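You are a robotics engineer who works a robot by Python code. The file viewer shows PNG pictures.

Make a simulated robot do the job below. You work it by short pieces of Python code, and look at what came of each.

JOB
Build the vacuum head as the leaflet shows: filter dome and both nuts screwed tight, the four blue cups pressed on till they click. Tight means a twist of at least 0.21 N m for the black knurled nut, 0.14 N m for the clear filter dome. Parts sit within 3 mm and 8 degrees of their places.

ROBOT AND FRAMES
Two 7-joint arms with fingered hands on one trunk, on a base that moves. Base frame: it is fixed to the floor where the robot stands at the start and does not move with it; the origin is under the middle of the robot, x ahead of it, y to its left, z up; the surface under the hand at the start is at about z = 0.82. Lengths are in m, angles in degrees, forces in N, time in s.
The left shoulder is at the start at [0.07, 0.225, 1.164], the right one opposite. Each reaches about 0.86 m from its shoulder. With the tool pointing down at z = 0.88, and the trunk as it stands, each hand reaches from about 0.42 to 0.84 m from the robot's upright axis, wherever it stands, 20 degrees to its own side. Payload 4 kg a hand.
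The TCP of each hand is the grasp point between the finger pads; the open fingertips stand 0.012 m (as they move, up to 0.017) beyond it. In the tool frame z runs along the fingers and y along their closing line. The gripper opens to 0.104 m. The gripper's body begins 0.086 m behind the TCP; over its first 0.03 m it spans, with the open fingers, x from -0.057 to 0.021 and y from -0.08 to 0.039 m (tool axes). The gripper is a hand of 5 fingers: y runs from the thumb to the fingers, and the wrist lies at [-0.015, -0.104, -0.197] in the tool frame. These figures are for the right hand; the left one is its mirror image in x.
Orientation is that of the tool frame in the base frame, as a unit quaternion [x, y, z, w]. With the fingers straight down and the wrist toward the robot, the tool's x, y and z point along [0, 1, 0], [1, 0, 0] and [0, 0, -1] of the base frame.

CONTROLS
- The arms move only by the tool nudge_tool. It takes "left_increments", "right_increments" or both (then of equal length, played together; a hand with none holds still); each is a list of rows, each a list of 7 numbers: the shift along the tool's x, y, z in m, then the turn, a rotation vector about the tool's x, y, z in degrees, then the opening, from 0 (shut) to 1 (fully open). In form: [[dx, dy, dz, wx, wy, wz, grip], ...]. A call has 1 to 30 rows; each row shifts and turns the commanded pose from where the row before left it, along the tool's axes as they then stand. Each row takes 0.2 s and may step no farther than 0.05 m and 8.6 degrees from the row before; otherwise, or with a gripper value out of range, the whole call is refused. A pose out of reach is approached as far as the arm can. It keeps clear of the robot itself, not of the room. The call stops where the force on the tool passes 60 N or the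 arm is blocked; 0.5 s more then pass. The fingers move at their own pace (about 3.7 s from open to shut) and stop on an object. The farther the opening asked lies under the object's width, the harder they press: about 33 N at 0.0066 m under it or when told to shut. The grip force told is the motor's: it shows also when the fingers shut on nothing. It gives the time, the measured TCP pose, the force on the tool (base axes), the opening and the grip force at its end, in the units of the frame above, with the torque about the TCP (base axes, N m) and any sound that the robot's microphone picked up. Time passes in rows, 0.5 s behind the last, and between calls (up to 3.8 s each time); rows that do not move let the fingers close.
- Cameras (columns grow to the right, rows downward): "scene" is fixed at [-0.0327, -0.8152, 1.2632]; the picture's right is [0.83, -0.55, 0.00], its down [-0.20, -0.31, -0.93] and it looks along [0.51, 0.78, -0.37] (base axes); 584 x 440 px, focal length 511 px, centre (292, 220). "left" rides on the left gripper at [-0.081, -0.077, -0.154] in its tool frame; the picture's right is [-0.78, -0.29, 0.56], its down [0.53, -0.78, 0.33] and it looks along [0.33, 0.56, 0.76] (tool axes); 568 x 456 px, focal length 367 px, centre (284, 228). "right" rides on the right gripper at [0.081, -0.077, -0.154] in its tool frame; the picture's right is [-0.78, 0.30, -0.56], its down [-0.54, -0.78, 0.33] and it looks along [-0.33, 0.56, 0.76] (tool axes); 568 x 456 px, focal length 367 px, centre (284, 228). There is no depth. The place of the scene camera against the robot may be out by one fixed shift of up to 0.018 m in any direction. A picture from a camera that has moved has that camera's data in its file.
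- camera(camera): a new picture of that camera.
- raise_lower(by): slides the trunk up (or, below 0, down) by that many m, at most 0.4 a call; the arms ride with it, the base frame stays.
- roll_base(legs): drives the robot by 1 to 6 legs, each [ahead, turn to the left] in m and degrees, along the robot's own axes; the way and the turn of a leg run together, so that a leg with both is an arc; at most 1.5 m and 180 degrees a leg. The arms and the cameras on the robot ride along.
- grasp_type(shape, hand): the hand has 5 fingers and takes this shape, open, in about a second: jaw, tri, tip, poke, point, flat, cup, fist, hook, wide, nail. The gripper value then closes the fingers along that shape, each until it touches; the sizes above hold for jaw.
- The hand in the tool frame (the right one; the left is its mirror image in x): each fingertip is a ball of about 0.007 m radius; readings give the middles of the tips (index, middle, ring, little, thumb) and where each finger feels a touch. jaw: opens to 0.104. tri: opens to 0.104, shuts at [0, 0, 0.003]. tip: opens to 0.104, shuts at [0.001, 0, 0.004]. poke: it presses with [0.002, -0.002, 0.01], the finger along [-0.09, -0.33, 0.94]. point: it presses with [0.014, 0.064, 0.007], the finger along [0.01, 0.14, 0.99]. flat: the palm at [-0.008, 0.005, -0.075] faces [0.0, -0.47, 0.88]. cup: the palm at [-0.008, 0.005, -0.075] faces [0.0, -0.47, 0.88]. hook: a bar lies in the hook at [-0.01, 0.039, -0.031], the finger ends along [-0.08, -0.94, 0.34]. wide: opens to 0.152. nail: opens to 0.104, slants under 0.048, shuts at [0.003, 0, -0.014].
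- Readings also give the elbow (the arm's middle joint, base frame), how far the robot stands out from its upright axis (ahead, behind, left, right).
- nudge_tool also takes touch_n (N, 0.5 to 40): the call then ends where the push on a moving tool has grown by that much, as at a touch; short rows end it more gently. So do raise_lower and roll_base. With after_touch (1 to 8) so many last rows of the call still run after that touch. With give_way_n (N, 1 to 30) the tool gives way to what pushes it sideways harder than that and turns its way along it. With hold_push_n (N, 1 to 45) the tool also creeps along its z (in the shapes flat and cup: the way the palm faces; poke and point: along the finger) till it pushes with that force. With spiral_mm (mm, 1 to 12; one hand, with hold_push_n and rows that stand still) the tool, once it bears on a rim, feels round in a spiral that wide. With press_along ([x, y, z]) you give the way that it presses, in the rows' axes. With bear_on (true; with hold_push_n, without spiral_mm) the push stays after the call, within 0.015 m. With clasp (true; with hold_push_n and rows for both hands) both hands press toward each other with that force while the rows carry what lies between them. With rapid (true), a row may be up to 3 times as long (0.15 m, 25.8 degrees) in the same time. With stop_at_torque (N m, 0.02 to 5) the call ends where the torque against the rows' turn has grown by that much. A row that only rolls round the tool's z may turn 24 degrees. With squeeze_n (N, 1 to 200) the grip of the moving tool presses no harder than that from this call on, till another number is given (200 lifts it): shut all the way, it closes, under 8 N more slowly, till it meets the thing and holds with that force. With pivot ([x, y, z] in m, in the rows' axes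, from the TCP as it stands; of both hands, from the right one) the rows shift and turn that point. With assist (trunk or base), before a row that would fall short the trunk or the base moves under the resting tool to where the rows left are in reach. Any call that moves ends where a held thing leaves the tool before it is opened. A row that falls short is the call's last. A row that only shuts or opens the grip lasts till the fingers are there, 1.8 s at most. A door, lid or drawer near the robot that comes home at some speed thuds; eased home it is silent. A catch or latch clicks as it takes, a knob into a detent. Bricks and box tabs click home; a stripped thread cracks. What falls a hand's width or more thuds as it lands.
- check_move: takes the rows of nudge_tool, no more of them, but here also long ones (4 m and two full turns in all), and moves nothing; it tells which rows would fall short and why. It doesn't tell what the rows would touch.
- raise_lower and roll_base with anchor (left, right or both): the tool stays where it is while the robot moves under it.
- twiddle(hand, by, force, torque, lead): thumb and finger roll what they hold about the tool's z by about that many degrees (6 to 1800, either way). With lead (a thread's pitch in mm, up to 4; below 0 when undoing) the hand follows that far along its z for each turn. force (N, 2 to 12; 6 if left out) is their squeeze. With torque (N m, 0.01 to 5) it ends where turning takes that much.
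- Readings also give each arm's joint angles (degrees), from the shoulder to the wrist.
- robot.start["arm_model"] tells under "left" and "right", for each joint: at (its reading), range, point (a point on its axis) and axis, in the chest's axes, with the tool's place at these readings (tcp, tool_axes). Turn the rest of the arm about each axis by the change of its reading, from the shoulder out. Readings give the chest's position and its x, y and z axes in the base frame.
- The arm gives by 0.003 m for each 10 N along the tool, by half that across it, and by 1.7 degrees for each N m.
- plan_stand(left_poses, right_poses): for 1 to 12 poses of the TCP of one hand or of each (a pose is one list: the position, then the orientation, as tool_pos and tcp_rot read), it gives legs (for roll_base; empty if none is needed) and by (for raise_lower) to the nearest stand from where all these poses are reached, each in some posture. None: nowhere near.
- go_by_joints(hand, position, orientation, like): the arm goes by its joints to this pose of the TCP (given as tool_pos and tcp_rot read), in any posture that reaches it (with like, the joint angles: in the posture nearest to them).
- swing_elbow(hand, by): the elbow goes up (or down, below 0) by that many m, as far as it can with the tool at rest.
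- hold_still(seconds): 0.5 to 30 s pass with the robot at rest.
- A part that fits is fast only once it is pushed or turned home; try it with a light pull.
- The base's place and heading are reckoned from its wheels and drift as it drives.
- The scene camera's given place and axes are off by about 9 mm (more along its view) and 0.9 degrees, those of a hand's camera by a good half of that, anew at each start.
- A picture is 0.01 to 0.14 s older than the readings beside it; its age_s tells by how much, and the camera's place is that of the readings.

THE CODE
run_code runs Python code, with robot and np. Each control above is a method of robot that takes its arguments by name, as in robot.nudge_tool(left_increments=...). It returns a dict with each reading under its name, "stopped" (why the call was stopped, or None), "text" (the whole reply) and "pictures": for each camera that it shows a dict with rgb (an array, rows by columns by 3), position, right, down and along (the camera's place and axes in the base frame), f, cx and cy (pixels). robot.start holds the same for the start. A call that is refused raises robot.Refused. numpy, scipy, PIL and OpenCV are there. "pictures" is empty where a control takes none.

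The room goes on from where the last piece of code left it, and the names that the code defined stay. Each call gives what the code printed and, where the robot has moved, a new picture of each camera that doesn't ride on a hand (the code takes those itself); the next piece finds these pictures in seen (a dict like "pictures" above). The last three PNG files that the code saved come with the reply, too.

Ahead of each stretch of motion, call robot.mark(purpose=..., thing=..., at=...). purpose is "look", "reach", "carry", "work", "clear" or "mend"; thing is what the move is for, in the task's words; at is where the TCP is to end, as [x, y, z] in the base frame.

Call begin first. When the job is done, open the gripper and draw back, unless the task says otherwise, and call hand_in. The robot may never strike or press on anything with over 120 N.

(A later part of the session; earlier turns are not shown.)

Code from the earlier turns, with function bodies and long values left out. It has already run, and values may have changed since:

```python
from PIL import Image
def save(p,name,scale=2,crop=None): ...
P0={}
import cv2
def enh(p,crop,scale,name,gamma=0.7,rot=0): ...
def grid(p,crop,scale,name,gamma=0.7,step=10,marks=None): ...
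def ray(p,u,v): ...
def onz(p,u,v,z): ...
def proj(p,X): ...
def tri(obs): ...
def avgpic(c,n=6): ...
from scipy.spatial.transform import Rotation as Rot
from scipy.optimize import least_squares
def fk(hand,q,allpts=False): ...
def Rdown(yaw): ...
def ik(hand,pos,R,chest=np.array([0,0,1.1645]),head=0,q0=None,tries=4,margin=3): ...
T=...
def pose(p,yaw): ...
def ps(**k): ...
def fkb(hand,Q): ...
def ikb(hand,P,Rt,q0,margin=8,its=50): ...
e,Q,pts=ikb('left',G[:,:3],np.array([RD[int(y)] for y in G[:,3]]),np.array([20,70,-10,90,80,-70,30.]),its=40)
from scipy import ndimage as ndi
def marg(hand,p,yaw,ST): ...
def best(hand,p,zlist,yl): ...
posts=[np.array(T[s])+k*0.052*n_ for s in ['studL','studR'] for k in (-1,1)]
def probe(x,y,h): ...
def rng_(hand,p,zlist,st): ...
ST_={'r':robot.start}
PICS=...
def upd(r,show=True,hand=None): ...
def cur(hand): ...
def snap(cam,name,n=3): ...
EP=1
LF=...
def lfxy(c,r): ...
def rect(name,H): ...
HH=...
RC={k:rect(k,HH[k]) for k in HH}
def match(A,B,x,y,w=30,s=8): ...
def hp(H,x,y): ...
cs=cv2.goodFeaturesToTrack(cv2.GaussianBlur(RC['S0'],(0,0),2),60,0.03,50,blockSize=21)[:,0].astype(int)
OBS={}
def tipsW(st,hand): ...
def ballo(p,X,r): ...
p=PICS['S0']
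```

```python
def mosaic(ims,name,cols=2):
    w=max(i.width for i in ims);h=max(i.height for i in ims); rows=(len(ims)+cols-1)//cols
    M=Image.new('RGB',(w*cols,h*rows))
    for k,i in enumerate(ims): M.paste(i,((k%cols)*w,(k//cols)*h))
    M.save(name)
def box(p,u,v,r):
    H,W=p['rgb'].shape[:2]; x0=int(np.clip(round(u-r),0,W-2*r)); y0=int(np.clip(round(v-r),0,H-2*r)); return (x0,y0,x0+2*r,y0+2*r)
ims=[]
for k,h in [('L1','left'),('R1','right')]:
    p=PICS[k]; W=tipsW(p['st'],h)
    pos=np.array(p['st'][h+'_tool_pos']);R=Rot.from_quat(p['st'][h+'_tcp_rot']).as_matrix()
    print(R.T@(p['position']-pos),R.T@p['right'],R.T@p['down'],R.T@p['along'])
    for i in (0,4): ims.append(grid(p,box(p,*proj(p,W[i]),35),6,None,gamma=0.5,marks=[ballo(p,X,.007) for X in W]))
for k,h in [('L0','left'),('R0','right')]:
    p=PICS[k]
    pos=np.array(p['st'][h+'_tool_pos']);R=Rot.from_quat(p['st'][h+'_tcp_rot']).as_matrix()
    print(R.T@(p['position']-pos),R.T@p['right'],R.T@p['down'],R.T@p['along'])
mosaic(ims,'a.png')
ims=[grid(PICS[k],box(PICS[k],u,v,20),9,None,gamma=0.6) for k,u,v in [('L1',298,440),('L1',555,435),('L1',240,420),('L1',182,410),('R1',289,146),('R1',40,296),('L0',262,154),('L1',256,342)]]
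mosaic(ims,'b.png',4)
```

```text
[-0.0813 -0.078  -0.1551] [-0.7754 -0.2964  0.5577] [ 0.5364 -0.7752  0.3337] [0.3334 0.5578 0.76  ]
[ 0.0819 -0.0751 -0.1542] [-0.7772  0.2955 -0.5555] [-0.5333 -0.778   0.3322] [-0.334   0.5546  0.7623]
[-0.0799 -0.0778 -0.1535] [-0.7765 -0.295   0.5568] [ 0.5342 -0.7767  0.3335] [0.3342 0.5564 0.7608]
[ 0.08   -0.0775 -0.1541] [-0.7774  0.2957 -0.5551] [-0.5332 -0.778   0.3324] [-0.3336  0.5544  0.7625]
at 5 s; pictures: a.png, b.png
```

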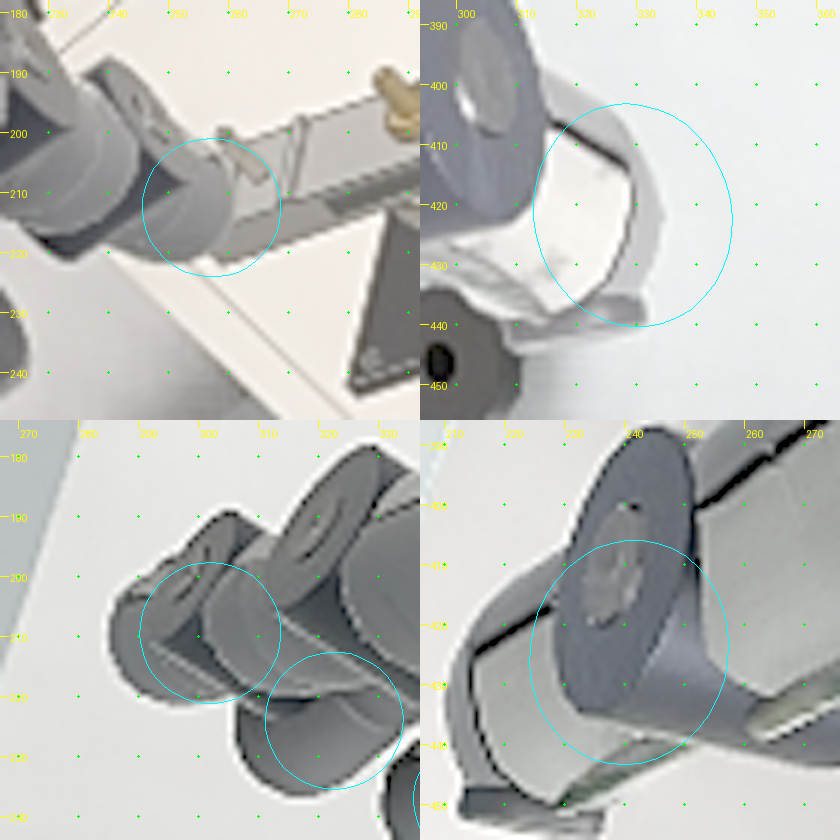

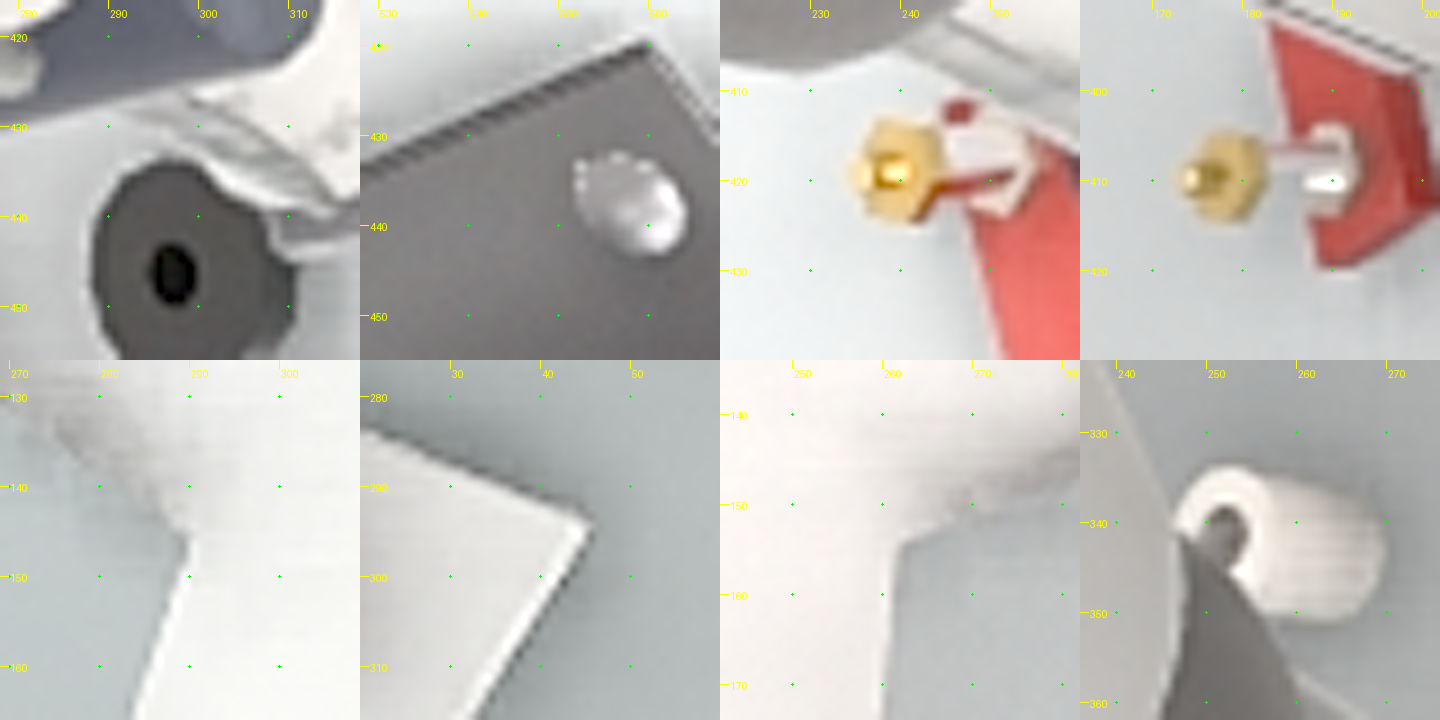

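```python
def orth(M):
    U,_,Vt=np.linalg.svd(M); return U@Vt
MNT={'left':(np.array([-0.081,-0.077,-0.154]),orth(np.array([[-0.7765,-0.2957,0.5563],[0.534,-0.7772,0.333],[0.334,0.5557,0.7613]]).T)),
     'right':(np.array([0.081,-0.077,-0.154]),orth(np.array([[-0.7765,0.2957,-0.5563],[-0.534,-0.7772,0.333],[-0.334,0.5557,0.7613]]).T))}
def handpose(p,hand=None):
    h=hand or p['cam']; st=p['st']
    t=np.array(st[h+'_tool_pos']);R=Rot.from_quat(st[h+'_tcp_rot']).as_matrix()
    if h==p['cam']:
        Rc=orth(np.stack([p['right'],p['down'],p['along']],1)); R2=Rc@MNT[h][1].T; R=orth(R+R2); t=(t+p['position']-R@MNT[h][0])/2
    return t,R
for k,o in pts.items() if isinstance(pts,dict) else []: pass
OBS.update({'filter_top':{'S0':(415.2,224.6),'L0':(473.1,169.7),'R0':(40.6,34.0),'L1':(251.8,341.6)},
'nutA_top':{'S0':(350.1,235.6),'L0':(501.2,292.3),'L1':(297.2,446.3)},
'nutB_top':{'S0':(340.9,199.5),'L0':(311.4,273.7)},
'barA_hole':{'S0':(345.9,227.6),'L0':(442.9,290.0)},
'barB_hole':{'S0':(397.5,208.3),'L0':(354.6,189.2)},
'barA_hex1':{'S0':(323.8,217.2),'L0':(440.6,331.6)},
'barA_hex2':{'S0':(369.2,215.3),'L0':(434.3,242.0),'L1':(240.3,418.9)},
'barB_hex1':{'S0':(378.5,199.0),'L0':(348,213),'L1':(178.7,409.6)},
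'barB_hex2':{'S0':(417.7,196.8),'L0':(345.5,151.7)},
'corner':{'S0':(415.5,187.3),'L0':(262,154.5)},
'tray_c':{'S0':(383,430.7),'R1':(45.6,294.3)}})
TIPOBS=[('S1','right',4,348.7,177.5,1.5),('S1','right',0,504.5,171.3,1.5),('S1','right',1,519,179.6,1.5),('S1','right',2,534.3,180.7,1.5),('S1','left',0,450.2,100.6,.8),
('S0','left',4,295.2,83.8,.7),('S0','left',0,343.2,81.2,.7),('S0','right',4,415.6,116.6,1),('S0','right',0,475,108.3,1),('S0','right',1,487.8,111.5,1),('S0','right',2,499,109.8,1),
('L1','left',0,250.3,211.5,1.5),('L1','left',4,319,418,3),('R1','right',0,295.5,210.7,1.5),('R1','right',1,316.7,226,1.5),('R1','right',4,226,433,3)]
CAL={}; XP={}; EXTRA=[]; REFEP=1; SIG={}
def rv(v):
    th=np.sqrt(v@v); K=np.array([[0,-v[2],v[1]],[v[2],0,-v[0]],[-v[1],v[0],0]])
    return np.eye(3)+K+0.5*K@K if th<1e-4 else np.eye(3)+np.sin(th)/th*K+(1-np.cos(th))/th**2*K@K
Z6=np.zeros(6)
def epT(ep,C):
    e=C.get(('ep',ep),np.zeros(3)); return np.array([e[0],e[1],0]),rv(np.array([0,0,e[2]]))
def campose(name,C):
    p=PICS[name]; c=C.get(p['cam'],Z6)
    if p['cam']=='scene':
        if 'Rc' not in p: p['Rc']=orth(np.stack([p['right'],p['down'],p['along']],1))
        return p['position']+c[:3],rv(c[3:])@p['Rc'],None,None
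    if 'hp' not in p: p['hp']=handpose(p)
    t,R=p['hp']; n=C.get(('n',name),Z6); t=t+n[:3]; R=rv(n[3:])@R
    te,Re=epT(p['ep'],C); t=Re@t+te; R=Re@R
    return t+R@(MNT[p['cam']][0]+c[:3]),R@rv(c[3:])@MNT[p['cam']][1],t,R
def cp(name):
    o,Rc,t,R=campose(name,CAL); p=dict(PICS[name]); p.update(position=o,right=Rc[:,0],down=Rc[:,1],along=Rc[:,2],t=t,R=R); return p
def BA(verbose=True):
    from scipy.sparse import lil_matrix
    used=sorted({k for o in OBS.values() for k in o}|{t[0] for t in TIPOBS})
    blocks={'scene':np.r_[[.012]*3,[np.radians(.8)]*3],'left':np.r_[[.004]*3,[np.radians(.5)]*3],'right':np.r_[[.004]*3,[np.radians(.5)]*3]}
    for e in {PICS[k]['ep'] for k in used}-{REFEP}: blocks[('ep',e)]=np.array([.005,.005,np.radians(.7)])
    for k in used:
        if PICS[k]['cam']!='scene': blocks[('n',k)]=np.r_[[.0004]*3,[np.radians(.07)]*3]
    names=list(OBS)
    for k in names:
        if k not in XP: XP[k]=tri([(cp(n),*uv) for n,uv in OBS[k].items()])[0] if len(OBS[k])>1 else onz(cp(list(OBS[k])[0]),*list(OBS[k].values())[0],0.84)
    x0=np.concatenate([CAL.get(k,s*0)/s for k,s in blocks.items()]+[XP[k]*1000 for k in names]); nb=sum(len(s) for s in blocks.values())
    per={k:([i for i,n in enumerate(names) if k in OBS[n]],np.array([OBS[n][k] for n in names if k in OBS[n]]).reshape(-1,2)) for k in used}
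    sg={k:np.array([SIG.get((names[i],k),0.35 if names[i].startswith('lf') or k[0]=='S' else 0.6) for i in per[k][0]])[:,None] for k in used}
    TW=[tipsW(PICS[t[0]]['st'],t[1])[t[2]] for t in TIPOBS]
    def unp(x):
        C={};i=0
        for k,s in blocks.items(): C[k]=x[i:i+len(s)]*s;i+=len(s)
        return C,x[nb:].reshape(-1,3)/1000
    def res(x,rep=False):
        C,X=unp(x); out=[x[:nb]]; cps={k:campose(k,C) for k in used}
        def pj(k,X):
            Y=(X-cps[k][0])@cps[k][1]; p=PICS[k]; return Y[...,:2]/Y[...,2:]*p['f']+[p['cx'],p['cy']]
        for k in used:
            idx,uv=per[k]
            if not len(idx): continue
            e=pj(k,X[idx])-uv; out.append((e/sg[k]).ravel())
            if rep:
                bad=[(names[i],np.round(v,1).tolist()) for i,v in zip(idx,e) if np.abs(v).max()>1.0]
                if bad or rep>1: print(k,'rms %.2f'%np.sqrt((e**2).mean()),bad)
        for (k,h,i,u,v,s),W in zip(TIPOBS,TW):
            if PICS[k]['cam']==h: Y=cps[k][2]+cps[k][3]@np.array(PICS[k]['st'][h+'_fingertips'][i])
            else: te,Re=epT(PICS[k]['ep'],C); Y=Re@W+te
            e=pj(k,Y)-[u,v]; out.append(e/s)
            if rep>1 or (rep and np.abs(e).max()>1.5*s): print(' tip',k,h,i,np.round(e,1))
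        D=dict(zip(names,X))
        for f in EXTRA: out.append(np.atleast_1d(f(D)))
        return np.concatenate(out)
    s=least_squares(res,x0,loss='soft_l1',f_scale=2.0,max_nfev=15)
    C,X=unp(s.x); CAL.clear(); CAL.update(C); XP.update(dict(zip(names,X)))
    sd=np.sqrt(np.diag(np.linalg.pinv(s.jac.T@s.jac))); global XS; XS=dict(zip(names,sd[nb:].reshape(-1,3)))
    if verbose:
        res(s.x,verbose); i=0
        for k,b in blocks.items():
            if k[0]!='n': print(k,np.round(C[k]*1000,1),'+-',np.round(sd[i:i+len(b)]*b*1000,1))
            i+=len(b)
def show(*ks):
    for k in ks or [k for k in OBS if not k.startswith('lf')]: print(k,XP[k],np.round(XS[k],1))
BA(2); show()
```

```text
L0 rms 1.05 [('nutA_top', [-1.1, -0.6]), ('barA_hole', [1.2, 0.5]), ('barB_hole', [2.0, 0.4]), ('barB_hex2', [2.5, 0.7]), ('corner', [2.3, 0.4])]
L1 rms 0.61 [('lf7', [1.0, -1.7]), ('lf41', [-1.0, -0.0]), ('lf53', [0.8, -1.7]), ('filter_top', [1.4, 0.4]), ('nutA_top', [2.5, -0.6]), ('barA_hex2', [2.3, -1.2]), ('barB_hex1', [2.2, -1.4])]
R0 rms 0.62 [('lf6', [-0.0, -1.1]), ('lf15', [-0.5, -1.7]), ('lf24', [-0.2, -1.5]), ('lf25', [-0.4, -1.7]), ('lf29', [-0.5, -1.5]), ('lf30', [0.6, 1.0]), ('lf34', [-0.3, -1.3]), ('lf38', [-0.3, -1.1]), ('lf45', [-0.6, -1.8]), ('lf46', [-1.8, -1.5]), ('lf56', [0.6, 1.3]), ('filter_top', [1.5, 1.7])]
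R1 rms 1.40 [('lf33', [-2.3, -4.2]), ('lf41', [0.4, 1.2]), ('tray_c', [-2.9, -3.6])]
S0 rms 0.60 [('lf15', [-0.3, -1.2]), ('lf18', [-0.9, -2.1]), ('lf24', [-0.5, -1.0]), ('lf25', [-0.3, -1.2]), ('lf29', [-0.3, -1.1]), ('lf33', [1.9, 0.5]), ('lf34', [-0.4, -1.0]), ('lf41', [-0.8, -2.2]), ('lf45', [-0.1, -1.2]), ('filter_top', [-0.2, -1.9]), ('tray_c', [2.4, 1.4])]
 tip S1 right 4 [3.5 0.9]
 tip S1 right 0 [-1.5  0.7]
 tip S1 right 1 [-3.8 -0.2]
 tip S1 right 2 [-5.2  1.3]
 tip S1 left 0 [-1.2 -2.5]
 tip S0 left 4 [ 0.1 -2.7]
 tip S0 left 0 [-0.5 -2.9]
 tip S0 right 4 [ 2.3 -1.7]
 tip S0 right 0 [-0.3 -2.2]
 tip S0 right 1 [-1.9 -3.2]
 tip S0 right 2 [-0.8 -2.4]
 tip L1 left 0 [ 4.4 -4.6]
 tip L1 left 4 [6.1 1. ]
 tip R1 right 0 [ 1.6 -6.6]
 tip R1 right 1 [ 1.5 -6.9]
 tip R1 right 4 [  6.  -10.4]
scene [ -8.8   9.4  -1.    0.6  -2.5 -13.8] +- [2.7 1.7 1.6 3.5 3.5 2.5]
left [ 0.5 -1.1  3.  -0.6 -0.6 -7.5] +- [1.5 1.2 1.  4.5 3.4 2.9]
right [-4.   3.9  1.5  7.1 -0.5  3. ] +- [1.4 1.7 1.1 4.4 3.6 3.5]
('ep', 0) [ 1.6 -1.6  4.9] +- [1.5 1.7 2.5]
filter_top [ 0.7911 -0.077   0.8367] [3.3 2.3 3.1]
nutA_top [ 0.6482 -0.022   0.8205] [2.7 2.4 2.8]
nutB_top [0.7931 0.1887 0.8142] [4.  3.7 3.9]
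barA_hole [0.6796 0.0307 0.8126] [3.  2.6 3.1]
barB_hole [0.8825 0.0666 0.8097] [4.9 3.8 3.7]
barA_hex1 [0.6319 0.0544 0.8407] [2.7 2.5 3.1]
barA_hex2 [0.7308 0.0086 0.8417] [3.  2.5 2.9]
barB_hex1 [0.837  0.0896 0.8388] [4.  3.1 3.6]
barB_hex2 [0.9315 0.0458 0.8386] [5.7 4.3 3.8]
corner [1.0919 0.1999 0.7957] [9.1 6.9 5.4]
tray_c [ 0.3173 -0.4772  0.8065] [3.8 2.7 4.4]
at 5 s; pictures: none, as the robot has not moved
```

```python
Z4=np.zeros(4)
def dist(xy,p,K):
    r2=(xy**2).sum(-1,keepdims=True); return xy*(1+K[1]*r2)*p['f']*(1+K[0])+[p['cx']+K[2]*1000,p['cy']+K[3]*1000]
def ray(p,u,v):
    K=p.get('K',Z4); xd=np.array([u-p['cx']-K[2]*1000,v-p['cy']-K[3]*1000])/p['f']/(1+K[0]); x=xd.copy()
    for i in range(12): x=xd/(1+K[1]*(x@x))
    d=np.array(p['along'])+np.array(p['right'])*x[0]+np.array(p['down'])*x[1]
    return np.array(p['position']),d/np.linalg.norm(d)
def proj(p,X):
    X=np.atleast_2d(X)-p['position']; z=X@p['along']
    return np.squeeze(dist(np.stack([(X@p['right'])/z,(X@p['down'])/z],-1),p,p.get('K',Z4)))
def cp(name):
    o,Rc,t,R=campose(name,CAL); p=dict(PICS[name]); p.update(position=o,right=Rc[:,0],down=Rc[:,1],along=Rc[:,2],t=t,R=R,K=CAL.get(('K',p['cam']),Z4)); return p
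KPRI=np.array([.015,.05,.003,.003])
def BA(verbose=True):
    used=sorted({k for o in OBS.values() for k in o}|{t[0] for t in TIPOBS})
    blocks={'scene':np.r_[[.012]*3,[np.radians(.8)]*3],'left':np.r_[[.004]*3,[np.radians(.5)]*3],'right':np.r_[[.004]*3,[np.radians(.5)]*3]}
    for c in ['scene','left','right']: blocks[('K',c)]=KPRI
    for e in {PICS[k]['ep'] for k in used}-{REFEP}: blocks[('ep',e)]=np.array([.005,.005,np.radians(.7)])
    for k in used:
        if PICS[k]['cam']!='scene': blocks[('n',k)]=np.r_[[.0004]*3,[np.radians(.07)]*3]
    names=list(OBS)
    for k in names:
        if k not in XP: XP[k]=tri([(cp(n),*uv) for n,uv in OBS[k].items()])[0] if len(OBS[k])>1 else onz(cp(list(OBS[k])[0]),*list(OBS[k].values())[0],0.84)
    x0=np.concatenate([CAL.get(k,s*0)/s for k,s in blocks.items()]+[XP[k]*1000 for k in names]); nb=sum(len(s) for s in blocks.values())
    per={k:([i for i,n in enumerate(names) if k in OBS[n]],np.array([OBS[n][k] for n in names if k in OBS[n]]).reshape(-1,2)) for k in used}
    sg={k:np.array([SIG.get((names[i],k),0.35 if names[i].startswith('lf') or k[0]=='S' else 0.6) for i in per[k][0]])[:,None] for k in used}
    TW=[tipsW(PICS[t[0]]['st'],t[1])[t[2]] for t in TIPOBS]
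    def unp(x):
        C={};i=0
        for k,s in blocks.items(): C[k]=x[i:i+len(s)]*s;i+=len(s)
        return C,x[nb:].reshape(-1,3)/1000
    def res(x,rep=False):
        C,X=unp(x); out=[x[:nb]]; cps={k:campose(k,C) for k in used}
        def pj(k,X):
            Y=(X-cps[k][0])@cps[k][1]; p=PICS[k]; return dist(Y[...,:2]/Y[...,2:],p,C[('K',p['cam'])])
        for k in used:
            idx,uv=per[k]
            if not len(idx): continue
            e=pj(k,X[idx])-uv; out.append((e/sg[k]).ravel())
            if rep:
                bad=[(names[i],np.round(v,1).tolist()) for i,v in zip(idx,e) if np.abs(v).max()>1.0]
                if bad or rep>1: print(k,'rms %.2f'%np.sqrt((e**2).mean()),bad)
        for (k,h,i,u,v,s),W in zip(TIPOBS,TW):
            if PICS[k]['cam']==h: Y=cps[k][2]+cps[k][3]@np.array(PICS[k]['st'][h+'_fingertips'][i])
            else: te,Re=epT(PICS[k]['ep'],C); Y=Re@W+te
            e=pj(k,Y)-[u,v]; out.append(e/s)
            if rep>1 or (rep and np.abs(e).max()>1.5*s): print(' tip',k,h,i,np.round(e,1))
        D=dict(zip(names,X))
        for f in EXTRA: out.append(np.atleast_1d(f(D)))
        return np.concatenate(out)
    s=least_squares(res,x0,loss='soft_l1',f_scale=2.0,max_nfev=25)
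    C,X=unp(s.x); CAL.clear(); CAL.update(C); XP.update(dict(zip(names,X)))
    sd=np.sqrt(np.diag(np.linalg.pinv(s.jac.T@s.jac))); global XS; XS=dict(zip(names,sd[nb:].reshape(-1,3)))
    if verbose:
        res(s.x,verbose); i=0; print('cost',s.cost)
        for k,b in blocks.items():
            if k[0]!='n': print(k,np.round(C[k]*1000,1),'+-',np.round(sd[i:i+len(b)]*b*1000,1))
            i+=len(b)
BA(2); show()
```

```text
L0 rms 0.13 []
L1 rms 0.06 []
R0 rms 0.04 []
R1 rms 0.06 []
S0 rms 0.04 []
 tip S1 right 4 [-0.  -0.5]
 tip S1 right 0 [1.3 0.7]
 tip S1 right 1 [-0.5 -0.2]
 tip S1 right 2 [-1.1  1.2]
 tip S1 left 0 [-0.1  0.1]
 tip S0 left 4 [-0.1 -0.2]
 tip S0 left 0 [0.2 0.3]
 tip S0 right 4 [ 0.5 -0.2]
 tip S0 right 0 [0.3 0.3]
 tip S0 right 1 [-1.1 -0.7]
 tip S0 right 2 [0.2 0.1]
 tip L1 left 0 [ 0.4 -1. ]
 tip L1 left 4 [-0.9  3.4]
 tip R1 right 0 [-0.1  0.1]
 tip R1 right 1 [-0.3 -0.3]
 tip R1 right 4 [ 2.6 -1.6]
cost 13.108771442182881
scene [  3.2  17.6 -10.7   6.7 -13.8  -7.1] +- [3.6 2.9 1.6 4.6 4.2 5.3]
left [ -3.5  -1.2   1.4   1.6  -1.5 -11.5] +- [1.4 1.6 1.9 4.9 3.4 2.7]
right [-2.1  6.6 -0.5  5.1 -6.5 -2.3] +- [1.5 1.6 2.1 4.4 4.5 3.7]
('K', 'scene') [-2.2 -9.4 -0.9  0. ] +- [ 6.3 10.9  2.7  2.5]
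('K', 'left') [ 2.7  3.3 -0.3  0.6] +- [6.3 5.9 1.8 1.5]
('K', 'right') [ 1.1  2.9  0.5 -0.9] +- [6.4 5.6 1.9 1.7]
('ep', 0) [-0.2  0.5 -2.7] +- [1.2 1.4 2.2]
filter_top [ 0.7827 -0.0835  0.848 ] [2.8 1.8 2.1]
nutA_top [ 0.6425 -0.0293  0.8344] [2.2 1.7 2.1]
nutB_top [0.7821 0.1734 0.8342] [3.4 3.2 2.8]
barA_hole [0.6747 0.0232 0.8287] [2.4 2.  2.4]
barB_hole [0.8717 0.0581 0.8271] [3.8 2.7 2.7]
barA_hex1 [0.6281 0.0459 0.856 ] [2.2 2.  2.2]
barA_hex2 [0.7222 0.0005 0.8559] [2.5 1.9 2.1]
barB_hex1 [0.8236 0.0783 0.8548] [3.3 2.6 2.4]
barB_hex2 [0.9202 0.0386 0.8546] [4.  2.7 2.5]
corner [1.074  0.1865 0.8157] [6.4 4.7 3.4]
tray_c [ 0.311  -0.4818  0.8288] [1.3 1.2 2.1]
at 5 s; pictures: none, as the robot has not moved
```

```python
from types import SimpleNamespace
import scipy.optimize as so
def least_squares(res,x0,loss=None,f_scale=2.0,max_nfev=10):
    x=np.array(x0,float)
    for it in range(8):
        r=res(x); J=np.empty((len(r),len(x)))
        for i in range(len(x)):
            y=x.copy(); y[i]+=1e-4; J[:,i]=(res(y)-r)/1e-4
        dx=np.zeros(len(x))
        for k in range(8):
            w=np.ones(len(r)) if k==0 else (1+((r+J@dx)/f_scale)**2)**-0.25
            Jw=J*w[:,None]; dx=-np.linalg.solve(Jw.T@Jw+1e-6*np.eye(len(x)),Jw.T@(r*w))
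        x+=dx
        if np.abs(dx).max()<0.02: break
    return SimpleNamespace(x=x,jac=Jw,cost=0.5*(res(x)**2).sum())
KPRI=np.array([1e-5]*4)
for k in list(CAL):
    if k[0]=='K': del CAL[k]
for n,o in OBS.items():
    if n.startswith('lf'):
        for k in o: SIG[(n,k)]=0.15
EXTRA[:]=[lambda D:[(D['nutA_top'][2]-D['nutB_top'][2])/2e-4,(D['barA_hole'][2]-D['barB_hole'][2])/2e-4]+[(D['barA_hex1'][2]-D[k][2])/3e-4 for k in ['barA_hex2','barB_hex1','barB_hex2']]]
BA(1); show()
S=cp('S0')
for n,(u,v,z) in {'plate fl':(275.5,318,.82),'plate fr':(347.8,311.7,.82),'plate bl':(263,270,.828),'dome':(210.5,220,.82),'table c':(191,197,.82)}.items(): print(n,onz(S,u,v,z))
LP=np.array([XP[k] for k in XP if k.startswith('lf')]); c=LP.mean(0); nn=np.linalg.svd(LP-c)[2][2]
def onplane(p,u,v,c,n): o,d=ray(p,u,v); return o+d*((c-o)@n)/(d@n)
print('leaflet corners',onplane(S,501,130.5,c,nn),onplane(S,407.5,268,c,nn),onplane(S,547,426,c,nn))
```

```text
tip L1 left 4 [-1.1  5.2]
cost 22.279504741151918
scene [  0.5  15.6 -10.2   5.7 -16.1  -9.1] +- [1.5 1.  0.9 1.9 2.2 1.6]
left [ -3.4  -0.3   2.6   0.4  -2.1 -10.6] +- [0.9 0.9 0.6 3.1 2.  2.1]
right [-1.4  6.5  0.2  6.2 -8.9 -0.3] +- [0.8 0.8 0.6 2.7 2.  2.1]
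('K', 'scene') [-0. -0.  0.  0.] +- [0. 0. 0. 0.]
('K', 'left') [-0.  0. -0.  0.] +- [0. 0. 0. 0.]
('K', 'right') [-0.  0.  0. -0.] +- [0. 0. 0. 0.]
('ep', 0) [-0.1  1.2 -3.5] +- [1.  1.1 1.6]
filter_top [ 0.7828 -0.0838  0.8483] [1.9 1.4 1.5]
nutA_top [ 0.6428 -0.0293  0.8343] [1.6 1.4 1.5]
nutB_top [0.7824 0.1734 0.8343] [2.3 2.1 1.5]
barA_hole [0.6752 0.0233 0.8282] [1.8 1.6 1.5]
barB_hole [0.8713 0.0576 0.8282] [2.6 1.9 1.6]
barA_hex1 [0.6285 0.0461 0.8556] [1.6 1.5 1.4]
barA_hex2 [0.7226 0.0006 0.8556] [1.8 1.5 1.4]
barB_hex1 [0.8234 0.0779 0.8556] [2.2 1.8 1.4]
barB_hex2 [0.9197 0.0381 0.8556] [2.7 1.9 1.4]
corner [1.0738 0.1861 0.8165] [4.4 3.2 2.4]
tray_c [ 0.311  -0.4818  0.828 ] [1.  0.9 1.4]
plate fl [ 0.3437 -0.203   0.82  ]
plate fr [ 0.4526 -0.2509  0.82  ]
plate bl [ 0.4069 -0.0592  0.828 ]
dome [0.4479 0.2523 0.82  ]
table c [0.4798 0.4401 0.82  ]
leaflet corners [ 0.7853 -0.2557  1.084 ] [ 0.6481 -0.1936  0.8235] [ 0.4776 -0.5783  0.8245]
at 5 s; pictures: none, as the robot has not moved
```

```python
from scipy.interpolate import CubicSpline
CMD={}
def plan(hand,goal,yaw=None,grip=None,via=(),n=None,R1=None,vmax=0.04,wmax=7.5,ease=True,start=None):
    p0,R0=start if start is not None else CMD.get(hand) or cur(hand)
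    if R1 is None: R1=R0 if yaw is None else Rdown(yaw)
    W=np.array([p0]+[np.array(v,float) for v in via]+[np.array(goal,float)])
    # round the corners (Chaikin), then walk by arc length
    for _ in range(4 if len(W)>2 else 0):
        Q=[W[0]]
        for i in range(len(W)-1):
            a,b=W[i],W[i+1]
            if i>0: Q.append(.75*a+.25*b)
            if i<len(W)-2: Q.append(.25*a+.75*b)
        W=np.array(Q+[W[-1]])
    sl=np.r_[0,np.cumsum(np.linalg.norm(np.diff(W,axis=0),axis=1))]; Ltot=sl[-1]
    w=Rot.from_matrix(R0.T@R1).as_rotvec(); ang=np.degrees(np.linalg.norm(w))
    def prof(n):
        k=np.arange(n); v=np.minimum(np.minimum(k+1,n-k),3).astype(float) if ease else np.ones(n); return v/v.sum()
    if n is None:
        n=1
        while prof(n).max()*Ltot>vmax or prof(n).max()*ang>wmax: n+=1
    s=np.cumsum(prof(n)); rows=[]; p,R=p0,R0; path=[]
    for i,si in enumerate(s):
        q=np.array([np.interp(si*Ltot,sl,W[:,j]) for j in range(3)]); Rq=R0@rv(w*si)
        g=grip(si) if callable(grip) else (GR[hand] if grip is None else grip)
        rows.append([float(x) for x in np.r_[R.T@(q-p),np.degrees(Rot.from_matrix(R.T@Rq).as_rotvec()),g]]); p,R=q,Rq
    return rows,(p,R)
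GR={'left':1.0,'right':1.0}
def brief(r,hand):
    p,R=cur(hand)
    print(f"t={r['time_s']} {hand} pos",p,'yaw %.1f'%np.degrees(np.arctan2(R[1,1],R[0,1])),'zax',np.round(R[:,2],3),'F',r[hand+'_force'],'T',r[hand+'_wrist_torque'],'w',r[hand+'_width'],'gf',r[hand+'_grasp_force'])
    print('   tips',r[hand+'_fingertips'][0],r[hand+'_fingertips'][4],'q',r[hand+'_joint angles'],'chest z',r['chest position'][2])
    known=('time_s','trunk travel','robot x','stands out','chest ')+tuple(h+'_'+k for h in ('left','right') for k in ('tool_pos','tcp_rot','force:','wrist_torque','width','grasp_force','shape','fingertips','joint','elbow'))
    for l in r['text'].split('\n'):
        if not l.startswith(known): print('   ',l)
    if r.get('stopped'): print('   STOPPED:',r['stopped'])
def chk(hand,rows):
    t=robot.check_move(**{hand+'_increments':rows})['text']; return t
def move(hand,goal,yaw=None,grip=None,via=(),n=None,R1=None,vmax=0.04,ease=True,tail=0,**kw):
    rows,end=plan(hand,goal,yaw,grip,via,n,R1,vmax,ease=ease)
    rows+= [[0,0,0,0,0,0,rows[-1][6]]]*tail
    r=robot.nudge_tool(**{hand+'_increments':rows},**kw); upd(r,False); GR[hand]=rows[-1][6]
    CMD[hand]=end if not r.get('stopped') and not any(k in kw for k in ('hold_push_n','give_way_n')) else None
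    brief(r,hand); print('   off goal (mm)',np.round((cur(hand)[0]-end[0])*1000,1)); return r
CMD['left']=(np.array([0.579,-0.2356,1.149]),cur('left')[1])
g=XP['filter_top'].copy(); g[2]=0.88
rows,_=plan('left',g,-28,0.42,via=[[0.72,-0.09,1.02]])
print(len(rows),chk('left',rows+[[0,0,0.042,0,0,0,0.42]]))
```

```text
12 every row is in reach
left fingertips at the last pose, as now bent (base frame): [[0.835, -0.112, 0.837], [0.784, -0.075, 0.886], [0.789, -0.059, 0.894], [0.793, -0.049, 0.9], [0.731, -0.057, 0.837]]
at 7 s; pictures: scene
```

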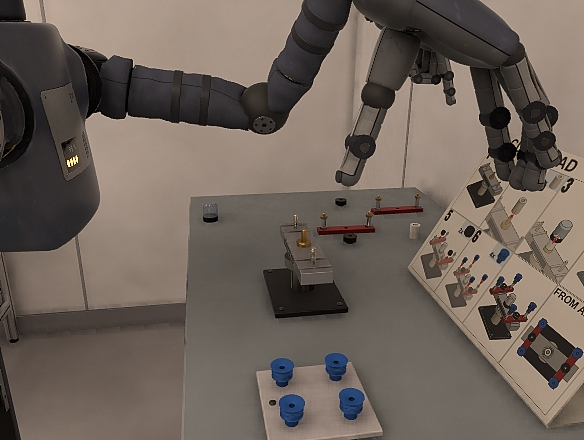

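```python
robot.mark(purpose='reach',thing='white filter',at=[0.783,-0.084,0.842])
move('left',g,-28,0.42,via=[[0.72,-0.09,1.02]])
snap('left','L2');snap('scene','S2')
def circ(p,c,r,R=None,n=48):
    th=np.linspace(0,2*np.pi,n+1)[:,None]; R=np.eye(3) if R is None else R
    return proj(p,np.array(c)+r*(np.cos(th)*R[:,0]+np.sin(th)*R[:,1]))
def tipmarks(p,hand):
    if p['cam']==hand: W=p['t']+np.array(p['st'][hand+'_fingertips'])@p['R'].T
    else: W=tipsW(p['st'],hand)
    return [ballo(p,W[i],.007) for i in (0,4)]
p=cp('L2'); save(p,'a.png')
F=XP['filter_top']
grid(p,(260,240,420,400),6,'b.png',gamma=1,marks=[proj(p,F),circ(p,F,.011),circ(p,F-[0,0,.028],.011)]+tipmarks(p,'left'))
p=cp('S2'); grid(p,(385,185,445,245),12,'c.png',marks=[proj(p,F),circ(p,F,.011),circ(p,F-[0,0,.028],.011)]+tipmarks(p,'left'))
```

```text
t=10.1 left pos [ 0.7834 -0.0857  0.8798] yaw -28.2 zax [ 0.002 -0.003 -1.   ] F [-0.9, 0.1, 0.8] T [0.0, 0.02, 0.03] w 0.0408 gf 0.1
   tips [0.0002, 0.0288, 0.0037] [-0.0005, -0.0301, 0.0026] q [55.0, 27.0, -31.4, 62.9, 34.2, -69.2, 13.2] chest z 1.1648
    left joints allow a turn about the tool's z of: [50.0, -80.0]
   off goal (mm) [ 0.6 -1.9 -0.2]
at 10 s; pictures: scene, a.png, b.png, c.png
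```

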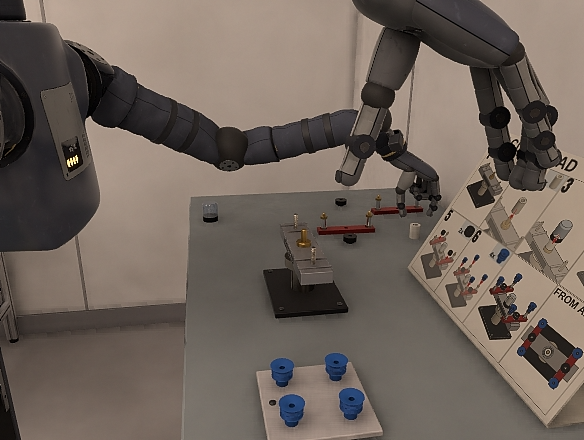

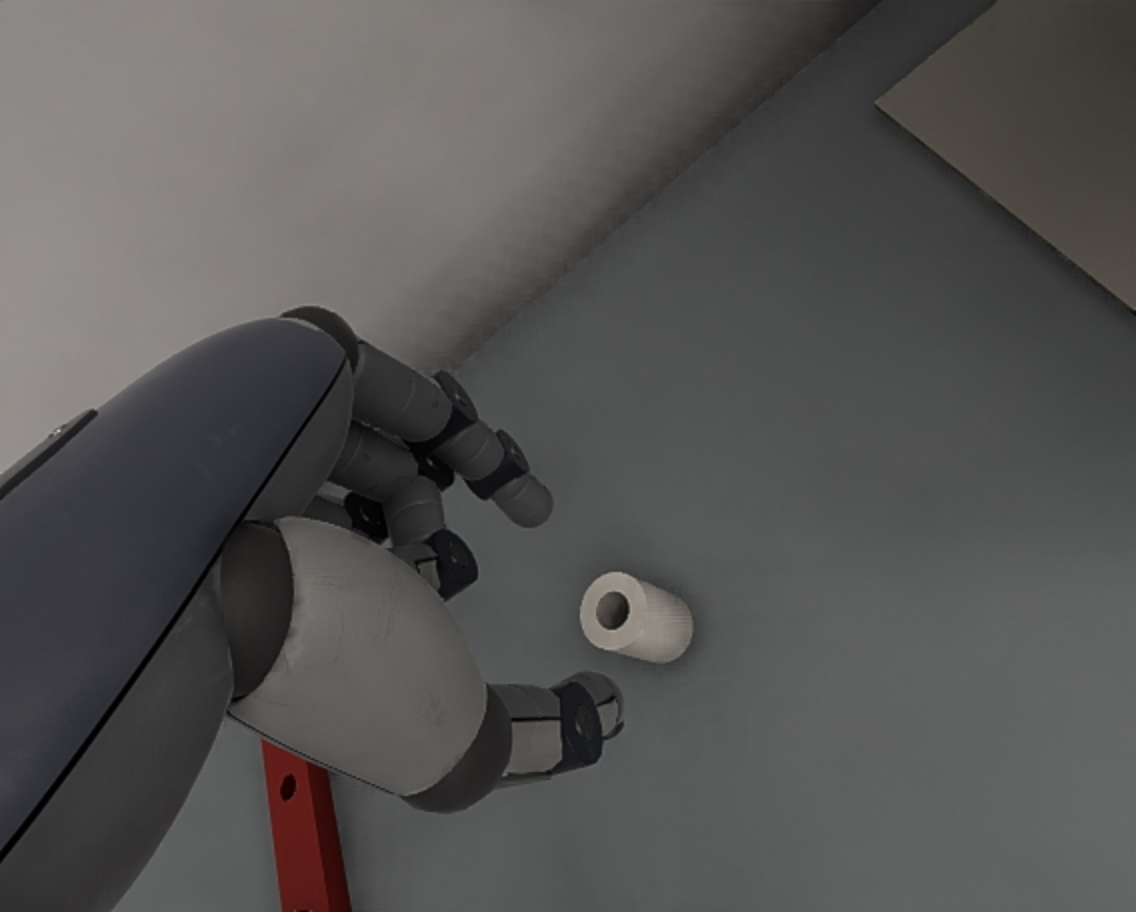

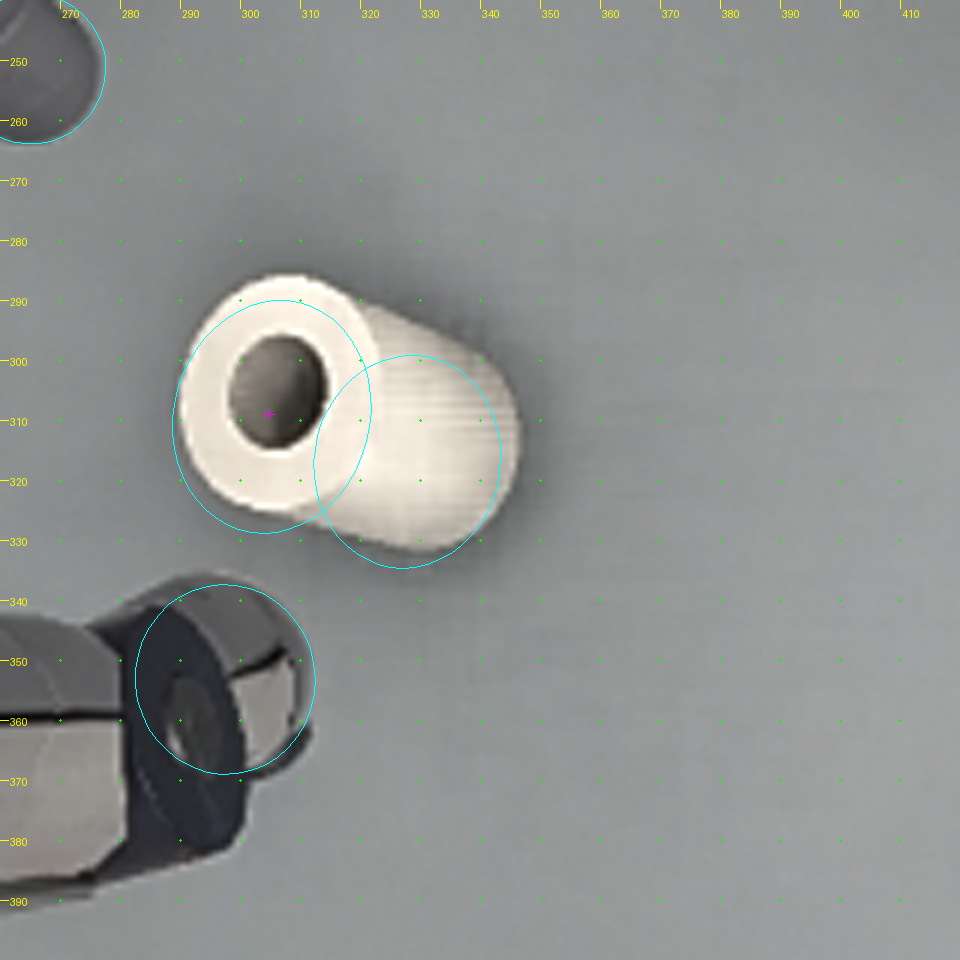

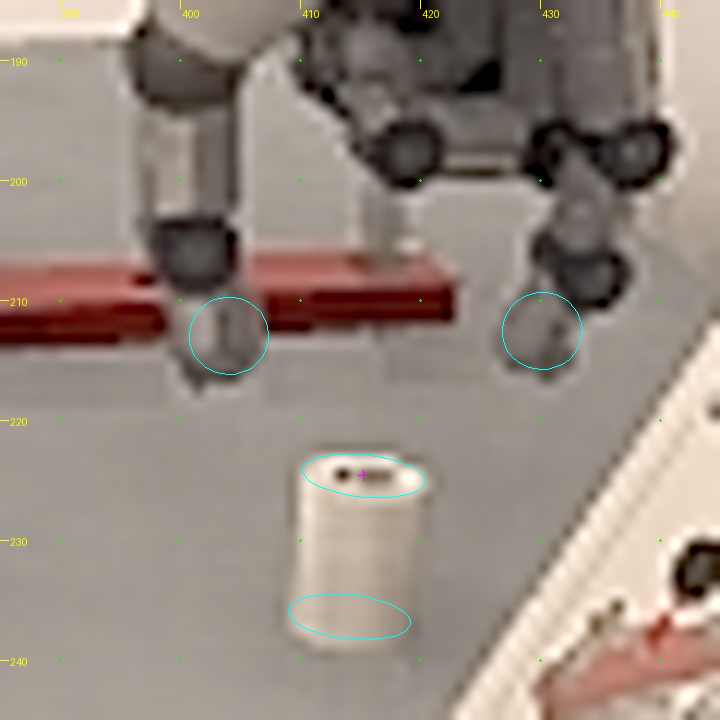

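```python
def blob(name,u,v,r=14,dark=True,ch=None,thr=None):
    im=np.asarray(PICS[name]['rgb']).astype(np.float32); g=im.mean(2) if ch is None else im@np.array(ch,np.float32)
    x0,y0,x1,y1=box(PICS[name],u,v,r); a=cv2.resize(g[y0:y1,x0:x1],None,fx=8,fy=8,interpolation=cv2.INTER_CUBIC)
    if thr is None: thr=(np.percentile(a,2)+np.percentile(a,85))/2 if dark else (np.percentile(a,98)+np.percentile(a,15))/2
    m=ndi.binary_fill_holes(a<thr if dark else a>thr); lab,n=ndi.label(m); l=lab[int((v-y0)*8),int((u-x0)*8)]
    yy,xx=np.nonzero(lab==l); c=(x0+(xx.mean()+.5)/8,y0+(yy.mean()+.5)/8); print('blob',name,np.round(c,2),'axes',np.round(4*np.sqrt(np.linalg.eigvalsh(np.cov(xx,yy)))/8,2),'label',l); return c
OBS['filter_top']['L2']=blob('L2',306.3,305.2,12)
OBS['barA_hole']['L2']=blob('L2',144.3,393.8,9,ch=[1,0,0])
TIPOBS+=[('L2','left',0,264.5,250.8,1.0),('L2','left',4,296.3,351.5,2),('S2','left',0,429.6,212.8,.6),('S2','left',4,403.5,213.1,.6)]
BA(1); show('filter_top','barA_hole','nutA_top','corner')
p=cp('L2'); print('in tool',p['R'].T@(XP['filter_top']-p['t']),p['t'])
```

```text
blob L2 [306.82 305.5 ] axes [15.11 19.24] label 1
blob L2 [144.13 393.88] axes [ 7.04 13.08] label 1
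L0 rms 23.55 [('filter_top', [1.3, 0.3]), ('barA_hole', [-54.9, -89.9])]
L2 rms 25.89 [('filter_top', [-1.4, -0.3]), ('barA_hole', [51.1, 8.4])]
S0 rms 4.32 [('barA_hole', [47.5, -11.4])]
cost 28879.430949207024
scene [  0.1  16.3 -10.7   3.1 -19.4  -9.8] +- [1.3 1.  0.8 1.6 1.8 1.2]
left [ -3.4  -1.6   3.   -4.7  -3.7 -10.7] +- [0.6 0.6 0.5 2.3 1.8 1.7]
right [ -0.8   5.8   0.5   2.6 -11.4   0.6] +- [0.7 0.7 0.6 2.2 1.8 1.8]
('K', 'scene') [ 0. -0. -0.  0.] +- [0. 0. 0. 0.]
('K', 'left') [-0.  0. -0.  0.] +- [0. 0. 0. 0.]
('K', 'right') [ 0.  0.  0. -0.] +- [0. 0. 0. 0.]
('ep', 0) [-0.2  0.9 -3.6] +- [0.9 1.1 1.6]
filter_top [ 0.7826 -0.0857  0.849 ] [1.1 0.7 1.2]
barA_hole [0.8256 0.0227 0.8267] [2.8 2.6 1.6]
nutA_top [ 0.6439 -0.0306  0.8341] [1.  1.  1.2]
corner [1.0769 0.1858 0.8167] [3.4 2.6 2.1]
in tool [0.0001 0.0002 0.0306] [ 0.7823 -0.0856  0.8796]
at 10 s; pictures: none, as the robot has not moved
```

```python
OBS['barB_hole']['L2']=OBS['barA_hole'].pop('L2'); del XP['barA_hole']
OBS['filter_top']['L2']=(306.3,305.2)
BA(0); show('filter_top','barA_hole','barB_hole','nutA_top','corner')
p=cp('L2'); print('in tool',p['R'].T@(XP['filter_top']-p['t']),p['t'])
def sync(name):
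    p=cp(name); h=p['cam']; print('cmd - est (mm)',None if CMD.get(h) is None else np.round((CMD[h][0]-p['t'])*1000,1),'rot',None if CMD.get(h) is None else np.round(np.degrees(Rot.from_matrix(CMD[h][1]@p['R'].T).as_rotvec()),2)); CMD[h]=(p['t'],p['R'])
sync('L2')
def grip(hand,g,n=1,**kw):
    r=robot.nudge_tool(**{hand+'_increments':[[0,0,0,0,0,0,g]]*n},**kw); upd(r,False); GR[hand]=g; brief(r,hand); return r
F=XP['filter_top'].copy()
move('left',[F[0],F[1],0.8435],-28,vmax=0.012)
grip('left',0,2,squeeze_n=10)
snap('left','L3');snap('scene','S3')
p=cp('L3');grid(p,(220,230,360,370),7,'b.png',gamma=1,marks=[proj(p,F),circ(p,F,.011),circ(p,F-[0,0,.03],.011)]+tipmarks(p,'left'))
p=cp('S3'); grid(p,(385,195,445,255),10,'c.png',marks=[proj(p,F),circ(p,F,.011),circ(p,F-[0,0,.03],.011)]+tipmarks(p,'left'))
```

```text
filter_top [ 0.7825 -0.0858  0.8491] [1.  0.7 1.2]
barA_hole [0.6751 0.0216 0.8286] [1.1 1.1 1.2]
barB_hole [0.871  0.0557 0.8286] [1.5 1.3 1.2]
nutA_top [ 0.6428 -0.0309  0.8347] [0.9 0.9 1.2]
corner [1.0735 0.1837 0.8173] [3.2 2.5 2.1]
in tool [-0.0001 -0.      0.0307] [ 0.7825 -0.0856  0.8798]
cmd - est (mm) [0.3 1.8 0.2] rot [0.23 0.12 0.12]
t=11.6 left pos [ 0.7856 -0.0848  0.8438] yaw -28.2 zax [ 0.002 -0.003 -1.   ] F [0.5, 0.2, -0.1] T [0.03, 0.02, 0.04] w 0.0408 gf 0.2
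   tips [0.0002, 0.0288, 0.0037] [-0.0005, -0.0301, 0.0026] q [52.7, 26.1, -31.6, 59.9, 33.5, -64.7, 12.4] chest z 1.1648
    left joints allow a turn about the tool's z of: [50.0, -80.0]
   off goal (mm) [3.1 1.  0.3]
t=13.5 left pos [ 0.7855 -0.0851  0.8438] yaw -28.2 zax [ 0.002 -0.003 -1.   ] F [-0.2, -0.3, -0.4] T [0.01, 0.05, 0.0] w 0.0144 gf 10.4
   tips [-0.0011, 0.0109, 0.004] [0.0, -0.0167, 0.0025] q [52.7, 26.1, -31.6, 59.9, 33.5, -64.6, 12.5] chest z 1.1648
    left_mean force: [-0.13, 0.24, 0.02]
    left_touch: [[-0.0023, 0.0074, 0.0041], -, -, -, [-0.0023, -0.012, 0.0031]]
    right_mean force: [0.06, 0.18, 0.01]
    left joints allow a turn about the tool's z of: [50.0, -80.0]
at 14 s; pictures: scene, b.png, c.png
```

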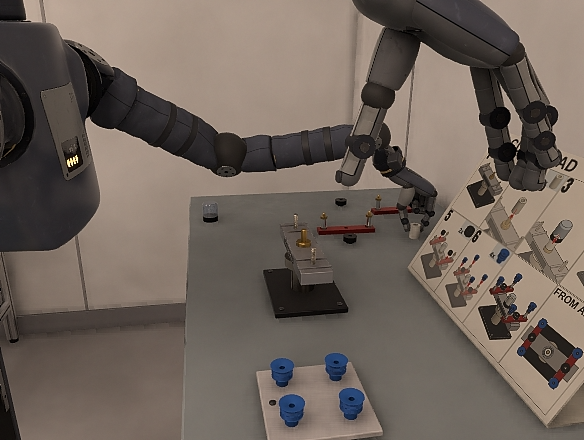

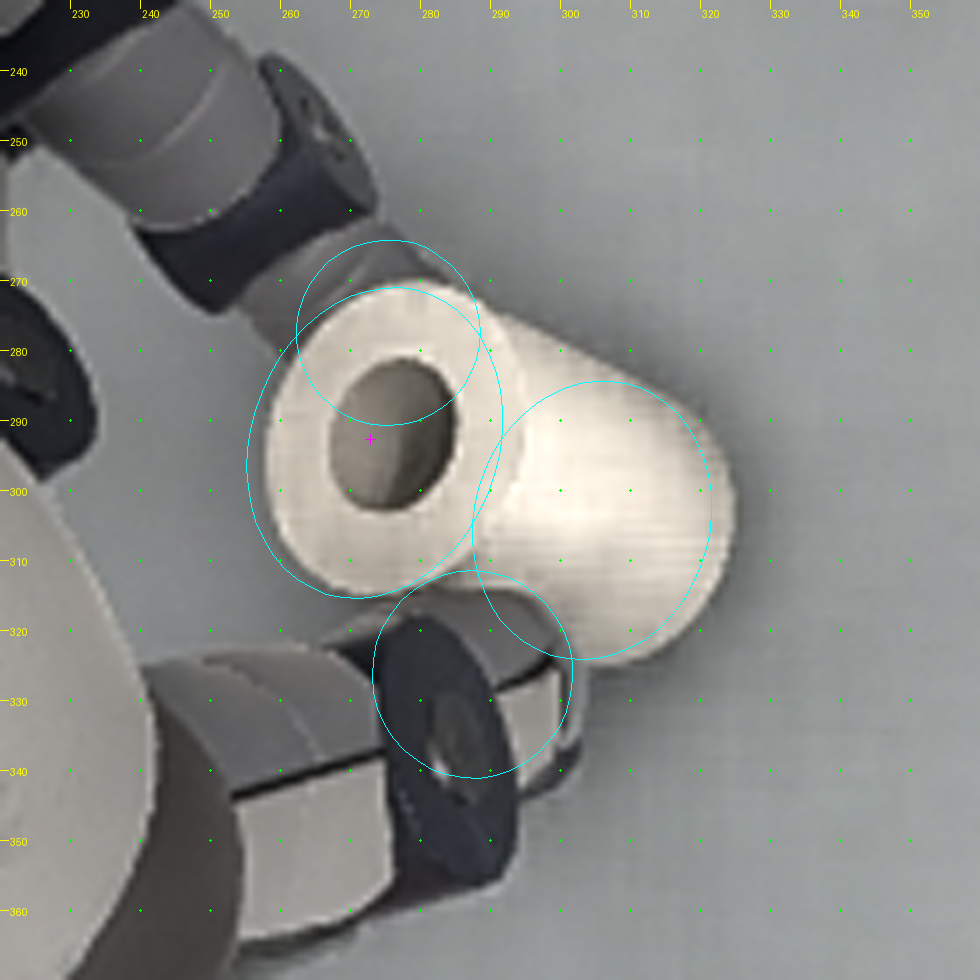

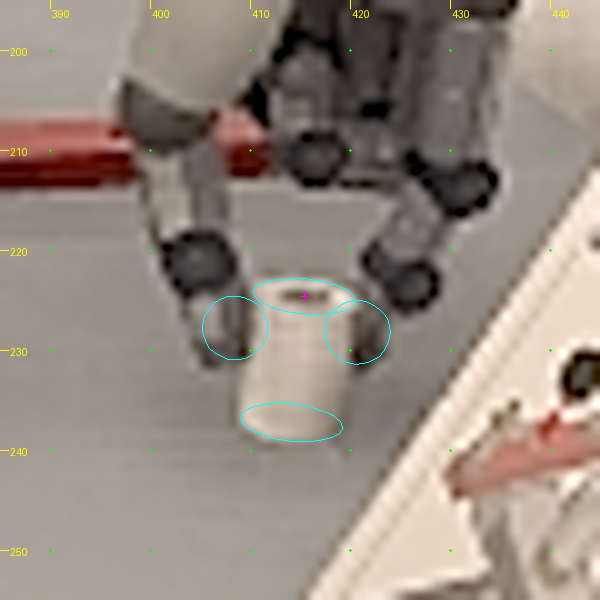

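```python
def intool(p):
    q=dict(p); R,t=p['R'],p['t']; q.update(position=R.T@(p['position']-t),right=R.T@p['right'],down=R.T@p['down'],along=R.T@p['along'],t=np.zeros(3),R=np.eye(3)); return q
p=cp('L3'); q=intool(p); print(p['t'])
print('top in tool',onz(q,276,292.2,p['t'][2]-F[2]),'world',onz(p,276,292.2,F[2]))
S=cp('S0'); ZT=0.8195
fl,fr,bl=onz(S,275.5,318,ZT),onz(S,347.8,311.7,ZT),onz(S,263,270,ZT+.008); br=onz(cp('L1'),560,419.3,ZT+.008)
print(fl,fr,bl,br,(fr+bl)/2,(fl+br)/2,np.linalg.norm(fl-fr),np.linalg.norm(bl-fl),np.degrees(np.arctan2(*(bl-fl)[1::-1])),np.degrees(np.arctan2(*(br-fr)[1::-1])))
C0=(fl+fr+bl+br)/4
def atxy(p,u,v,xy):
    o,d=ray(p,u,v); s=((np.array(xy[:2])-o[:2])@d[:2])/(d[:2]@d[:2]); return o+s*d
print('spigot top',atxy(S,303.8,229.5,C0),'boss top',atxy(S,303.6,241.5,C0),'boss bottom',atxy(S,303.6,244.6,C0))
for z in [0.89,0.895,0.9]: print(z,onz(S,295.5,228.3,z),onz(S,313,263.5,z),onz(S,300.5,273.3,z),onz(S,333,271.3,z),onz(S,279,224,z))
```

```text
[ 0.7847 -0.0844  0.8435]
top in tool [-0.004  -0.0018 -0.0056] world [ 0.7812 -0.087   0.8491]
[ 0.3446 -0.2032  0.8195] [ 0.4537 -0.2509  0.8195] [ 0.4078 -0.0596  0.8275] [ 0.452  -0.254   0.8275] [ 0.4307 -0.1552  0.8235] [ 0.3983 -0.2286  0.8235] 0.11910014076804216 0.15712933452933855 66.23761982232116 -118.81276103446774
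spigot top [ 0.4078 -0.187   0.9519] boss top [ 0.4078 -0.1871  0.9313] boss bottom [ 0.4079 -0.1872  0.9259]
0.89 [ 0.4885 -0.0474  0.89  ] [ 0.4244 -0.1919  0.89  ] [ 0.3867 -0.21    0.89  ] [ 0.4342 -0.2321  0.89  ] [ 0.474  -0.0112  0.89  ]
0.895 [ 0.4813 -0.0578  0.895 ] [ 0.4181 -0.2002  0.895 ] [ 0.3809 -0.2181  0.895 ] [ 0.4278 -0.2399  0.895 ] [ 0.467  -0.0221  0.895 ]
0.9 [ 0.4741 -0.0682  0.9   ] [ 0.4118 -0.2086  0.9   ] [ 0.3752 -0.2262  0.9   ] [ 0.4214 -0.2477  0.9   ] [ 0.46  -0.033  0.9  ]
at 14 s; pictures: none, as the robot has not moved
```

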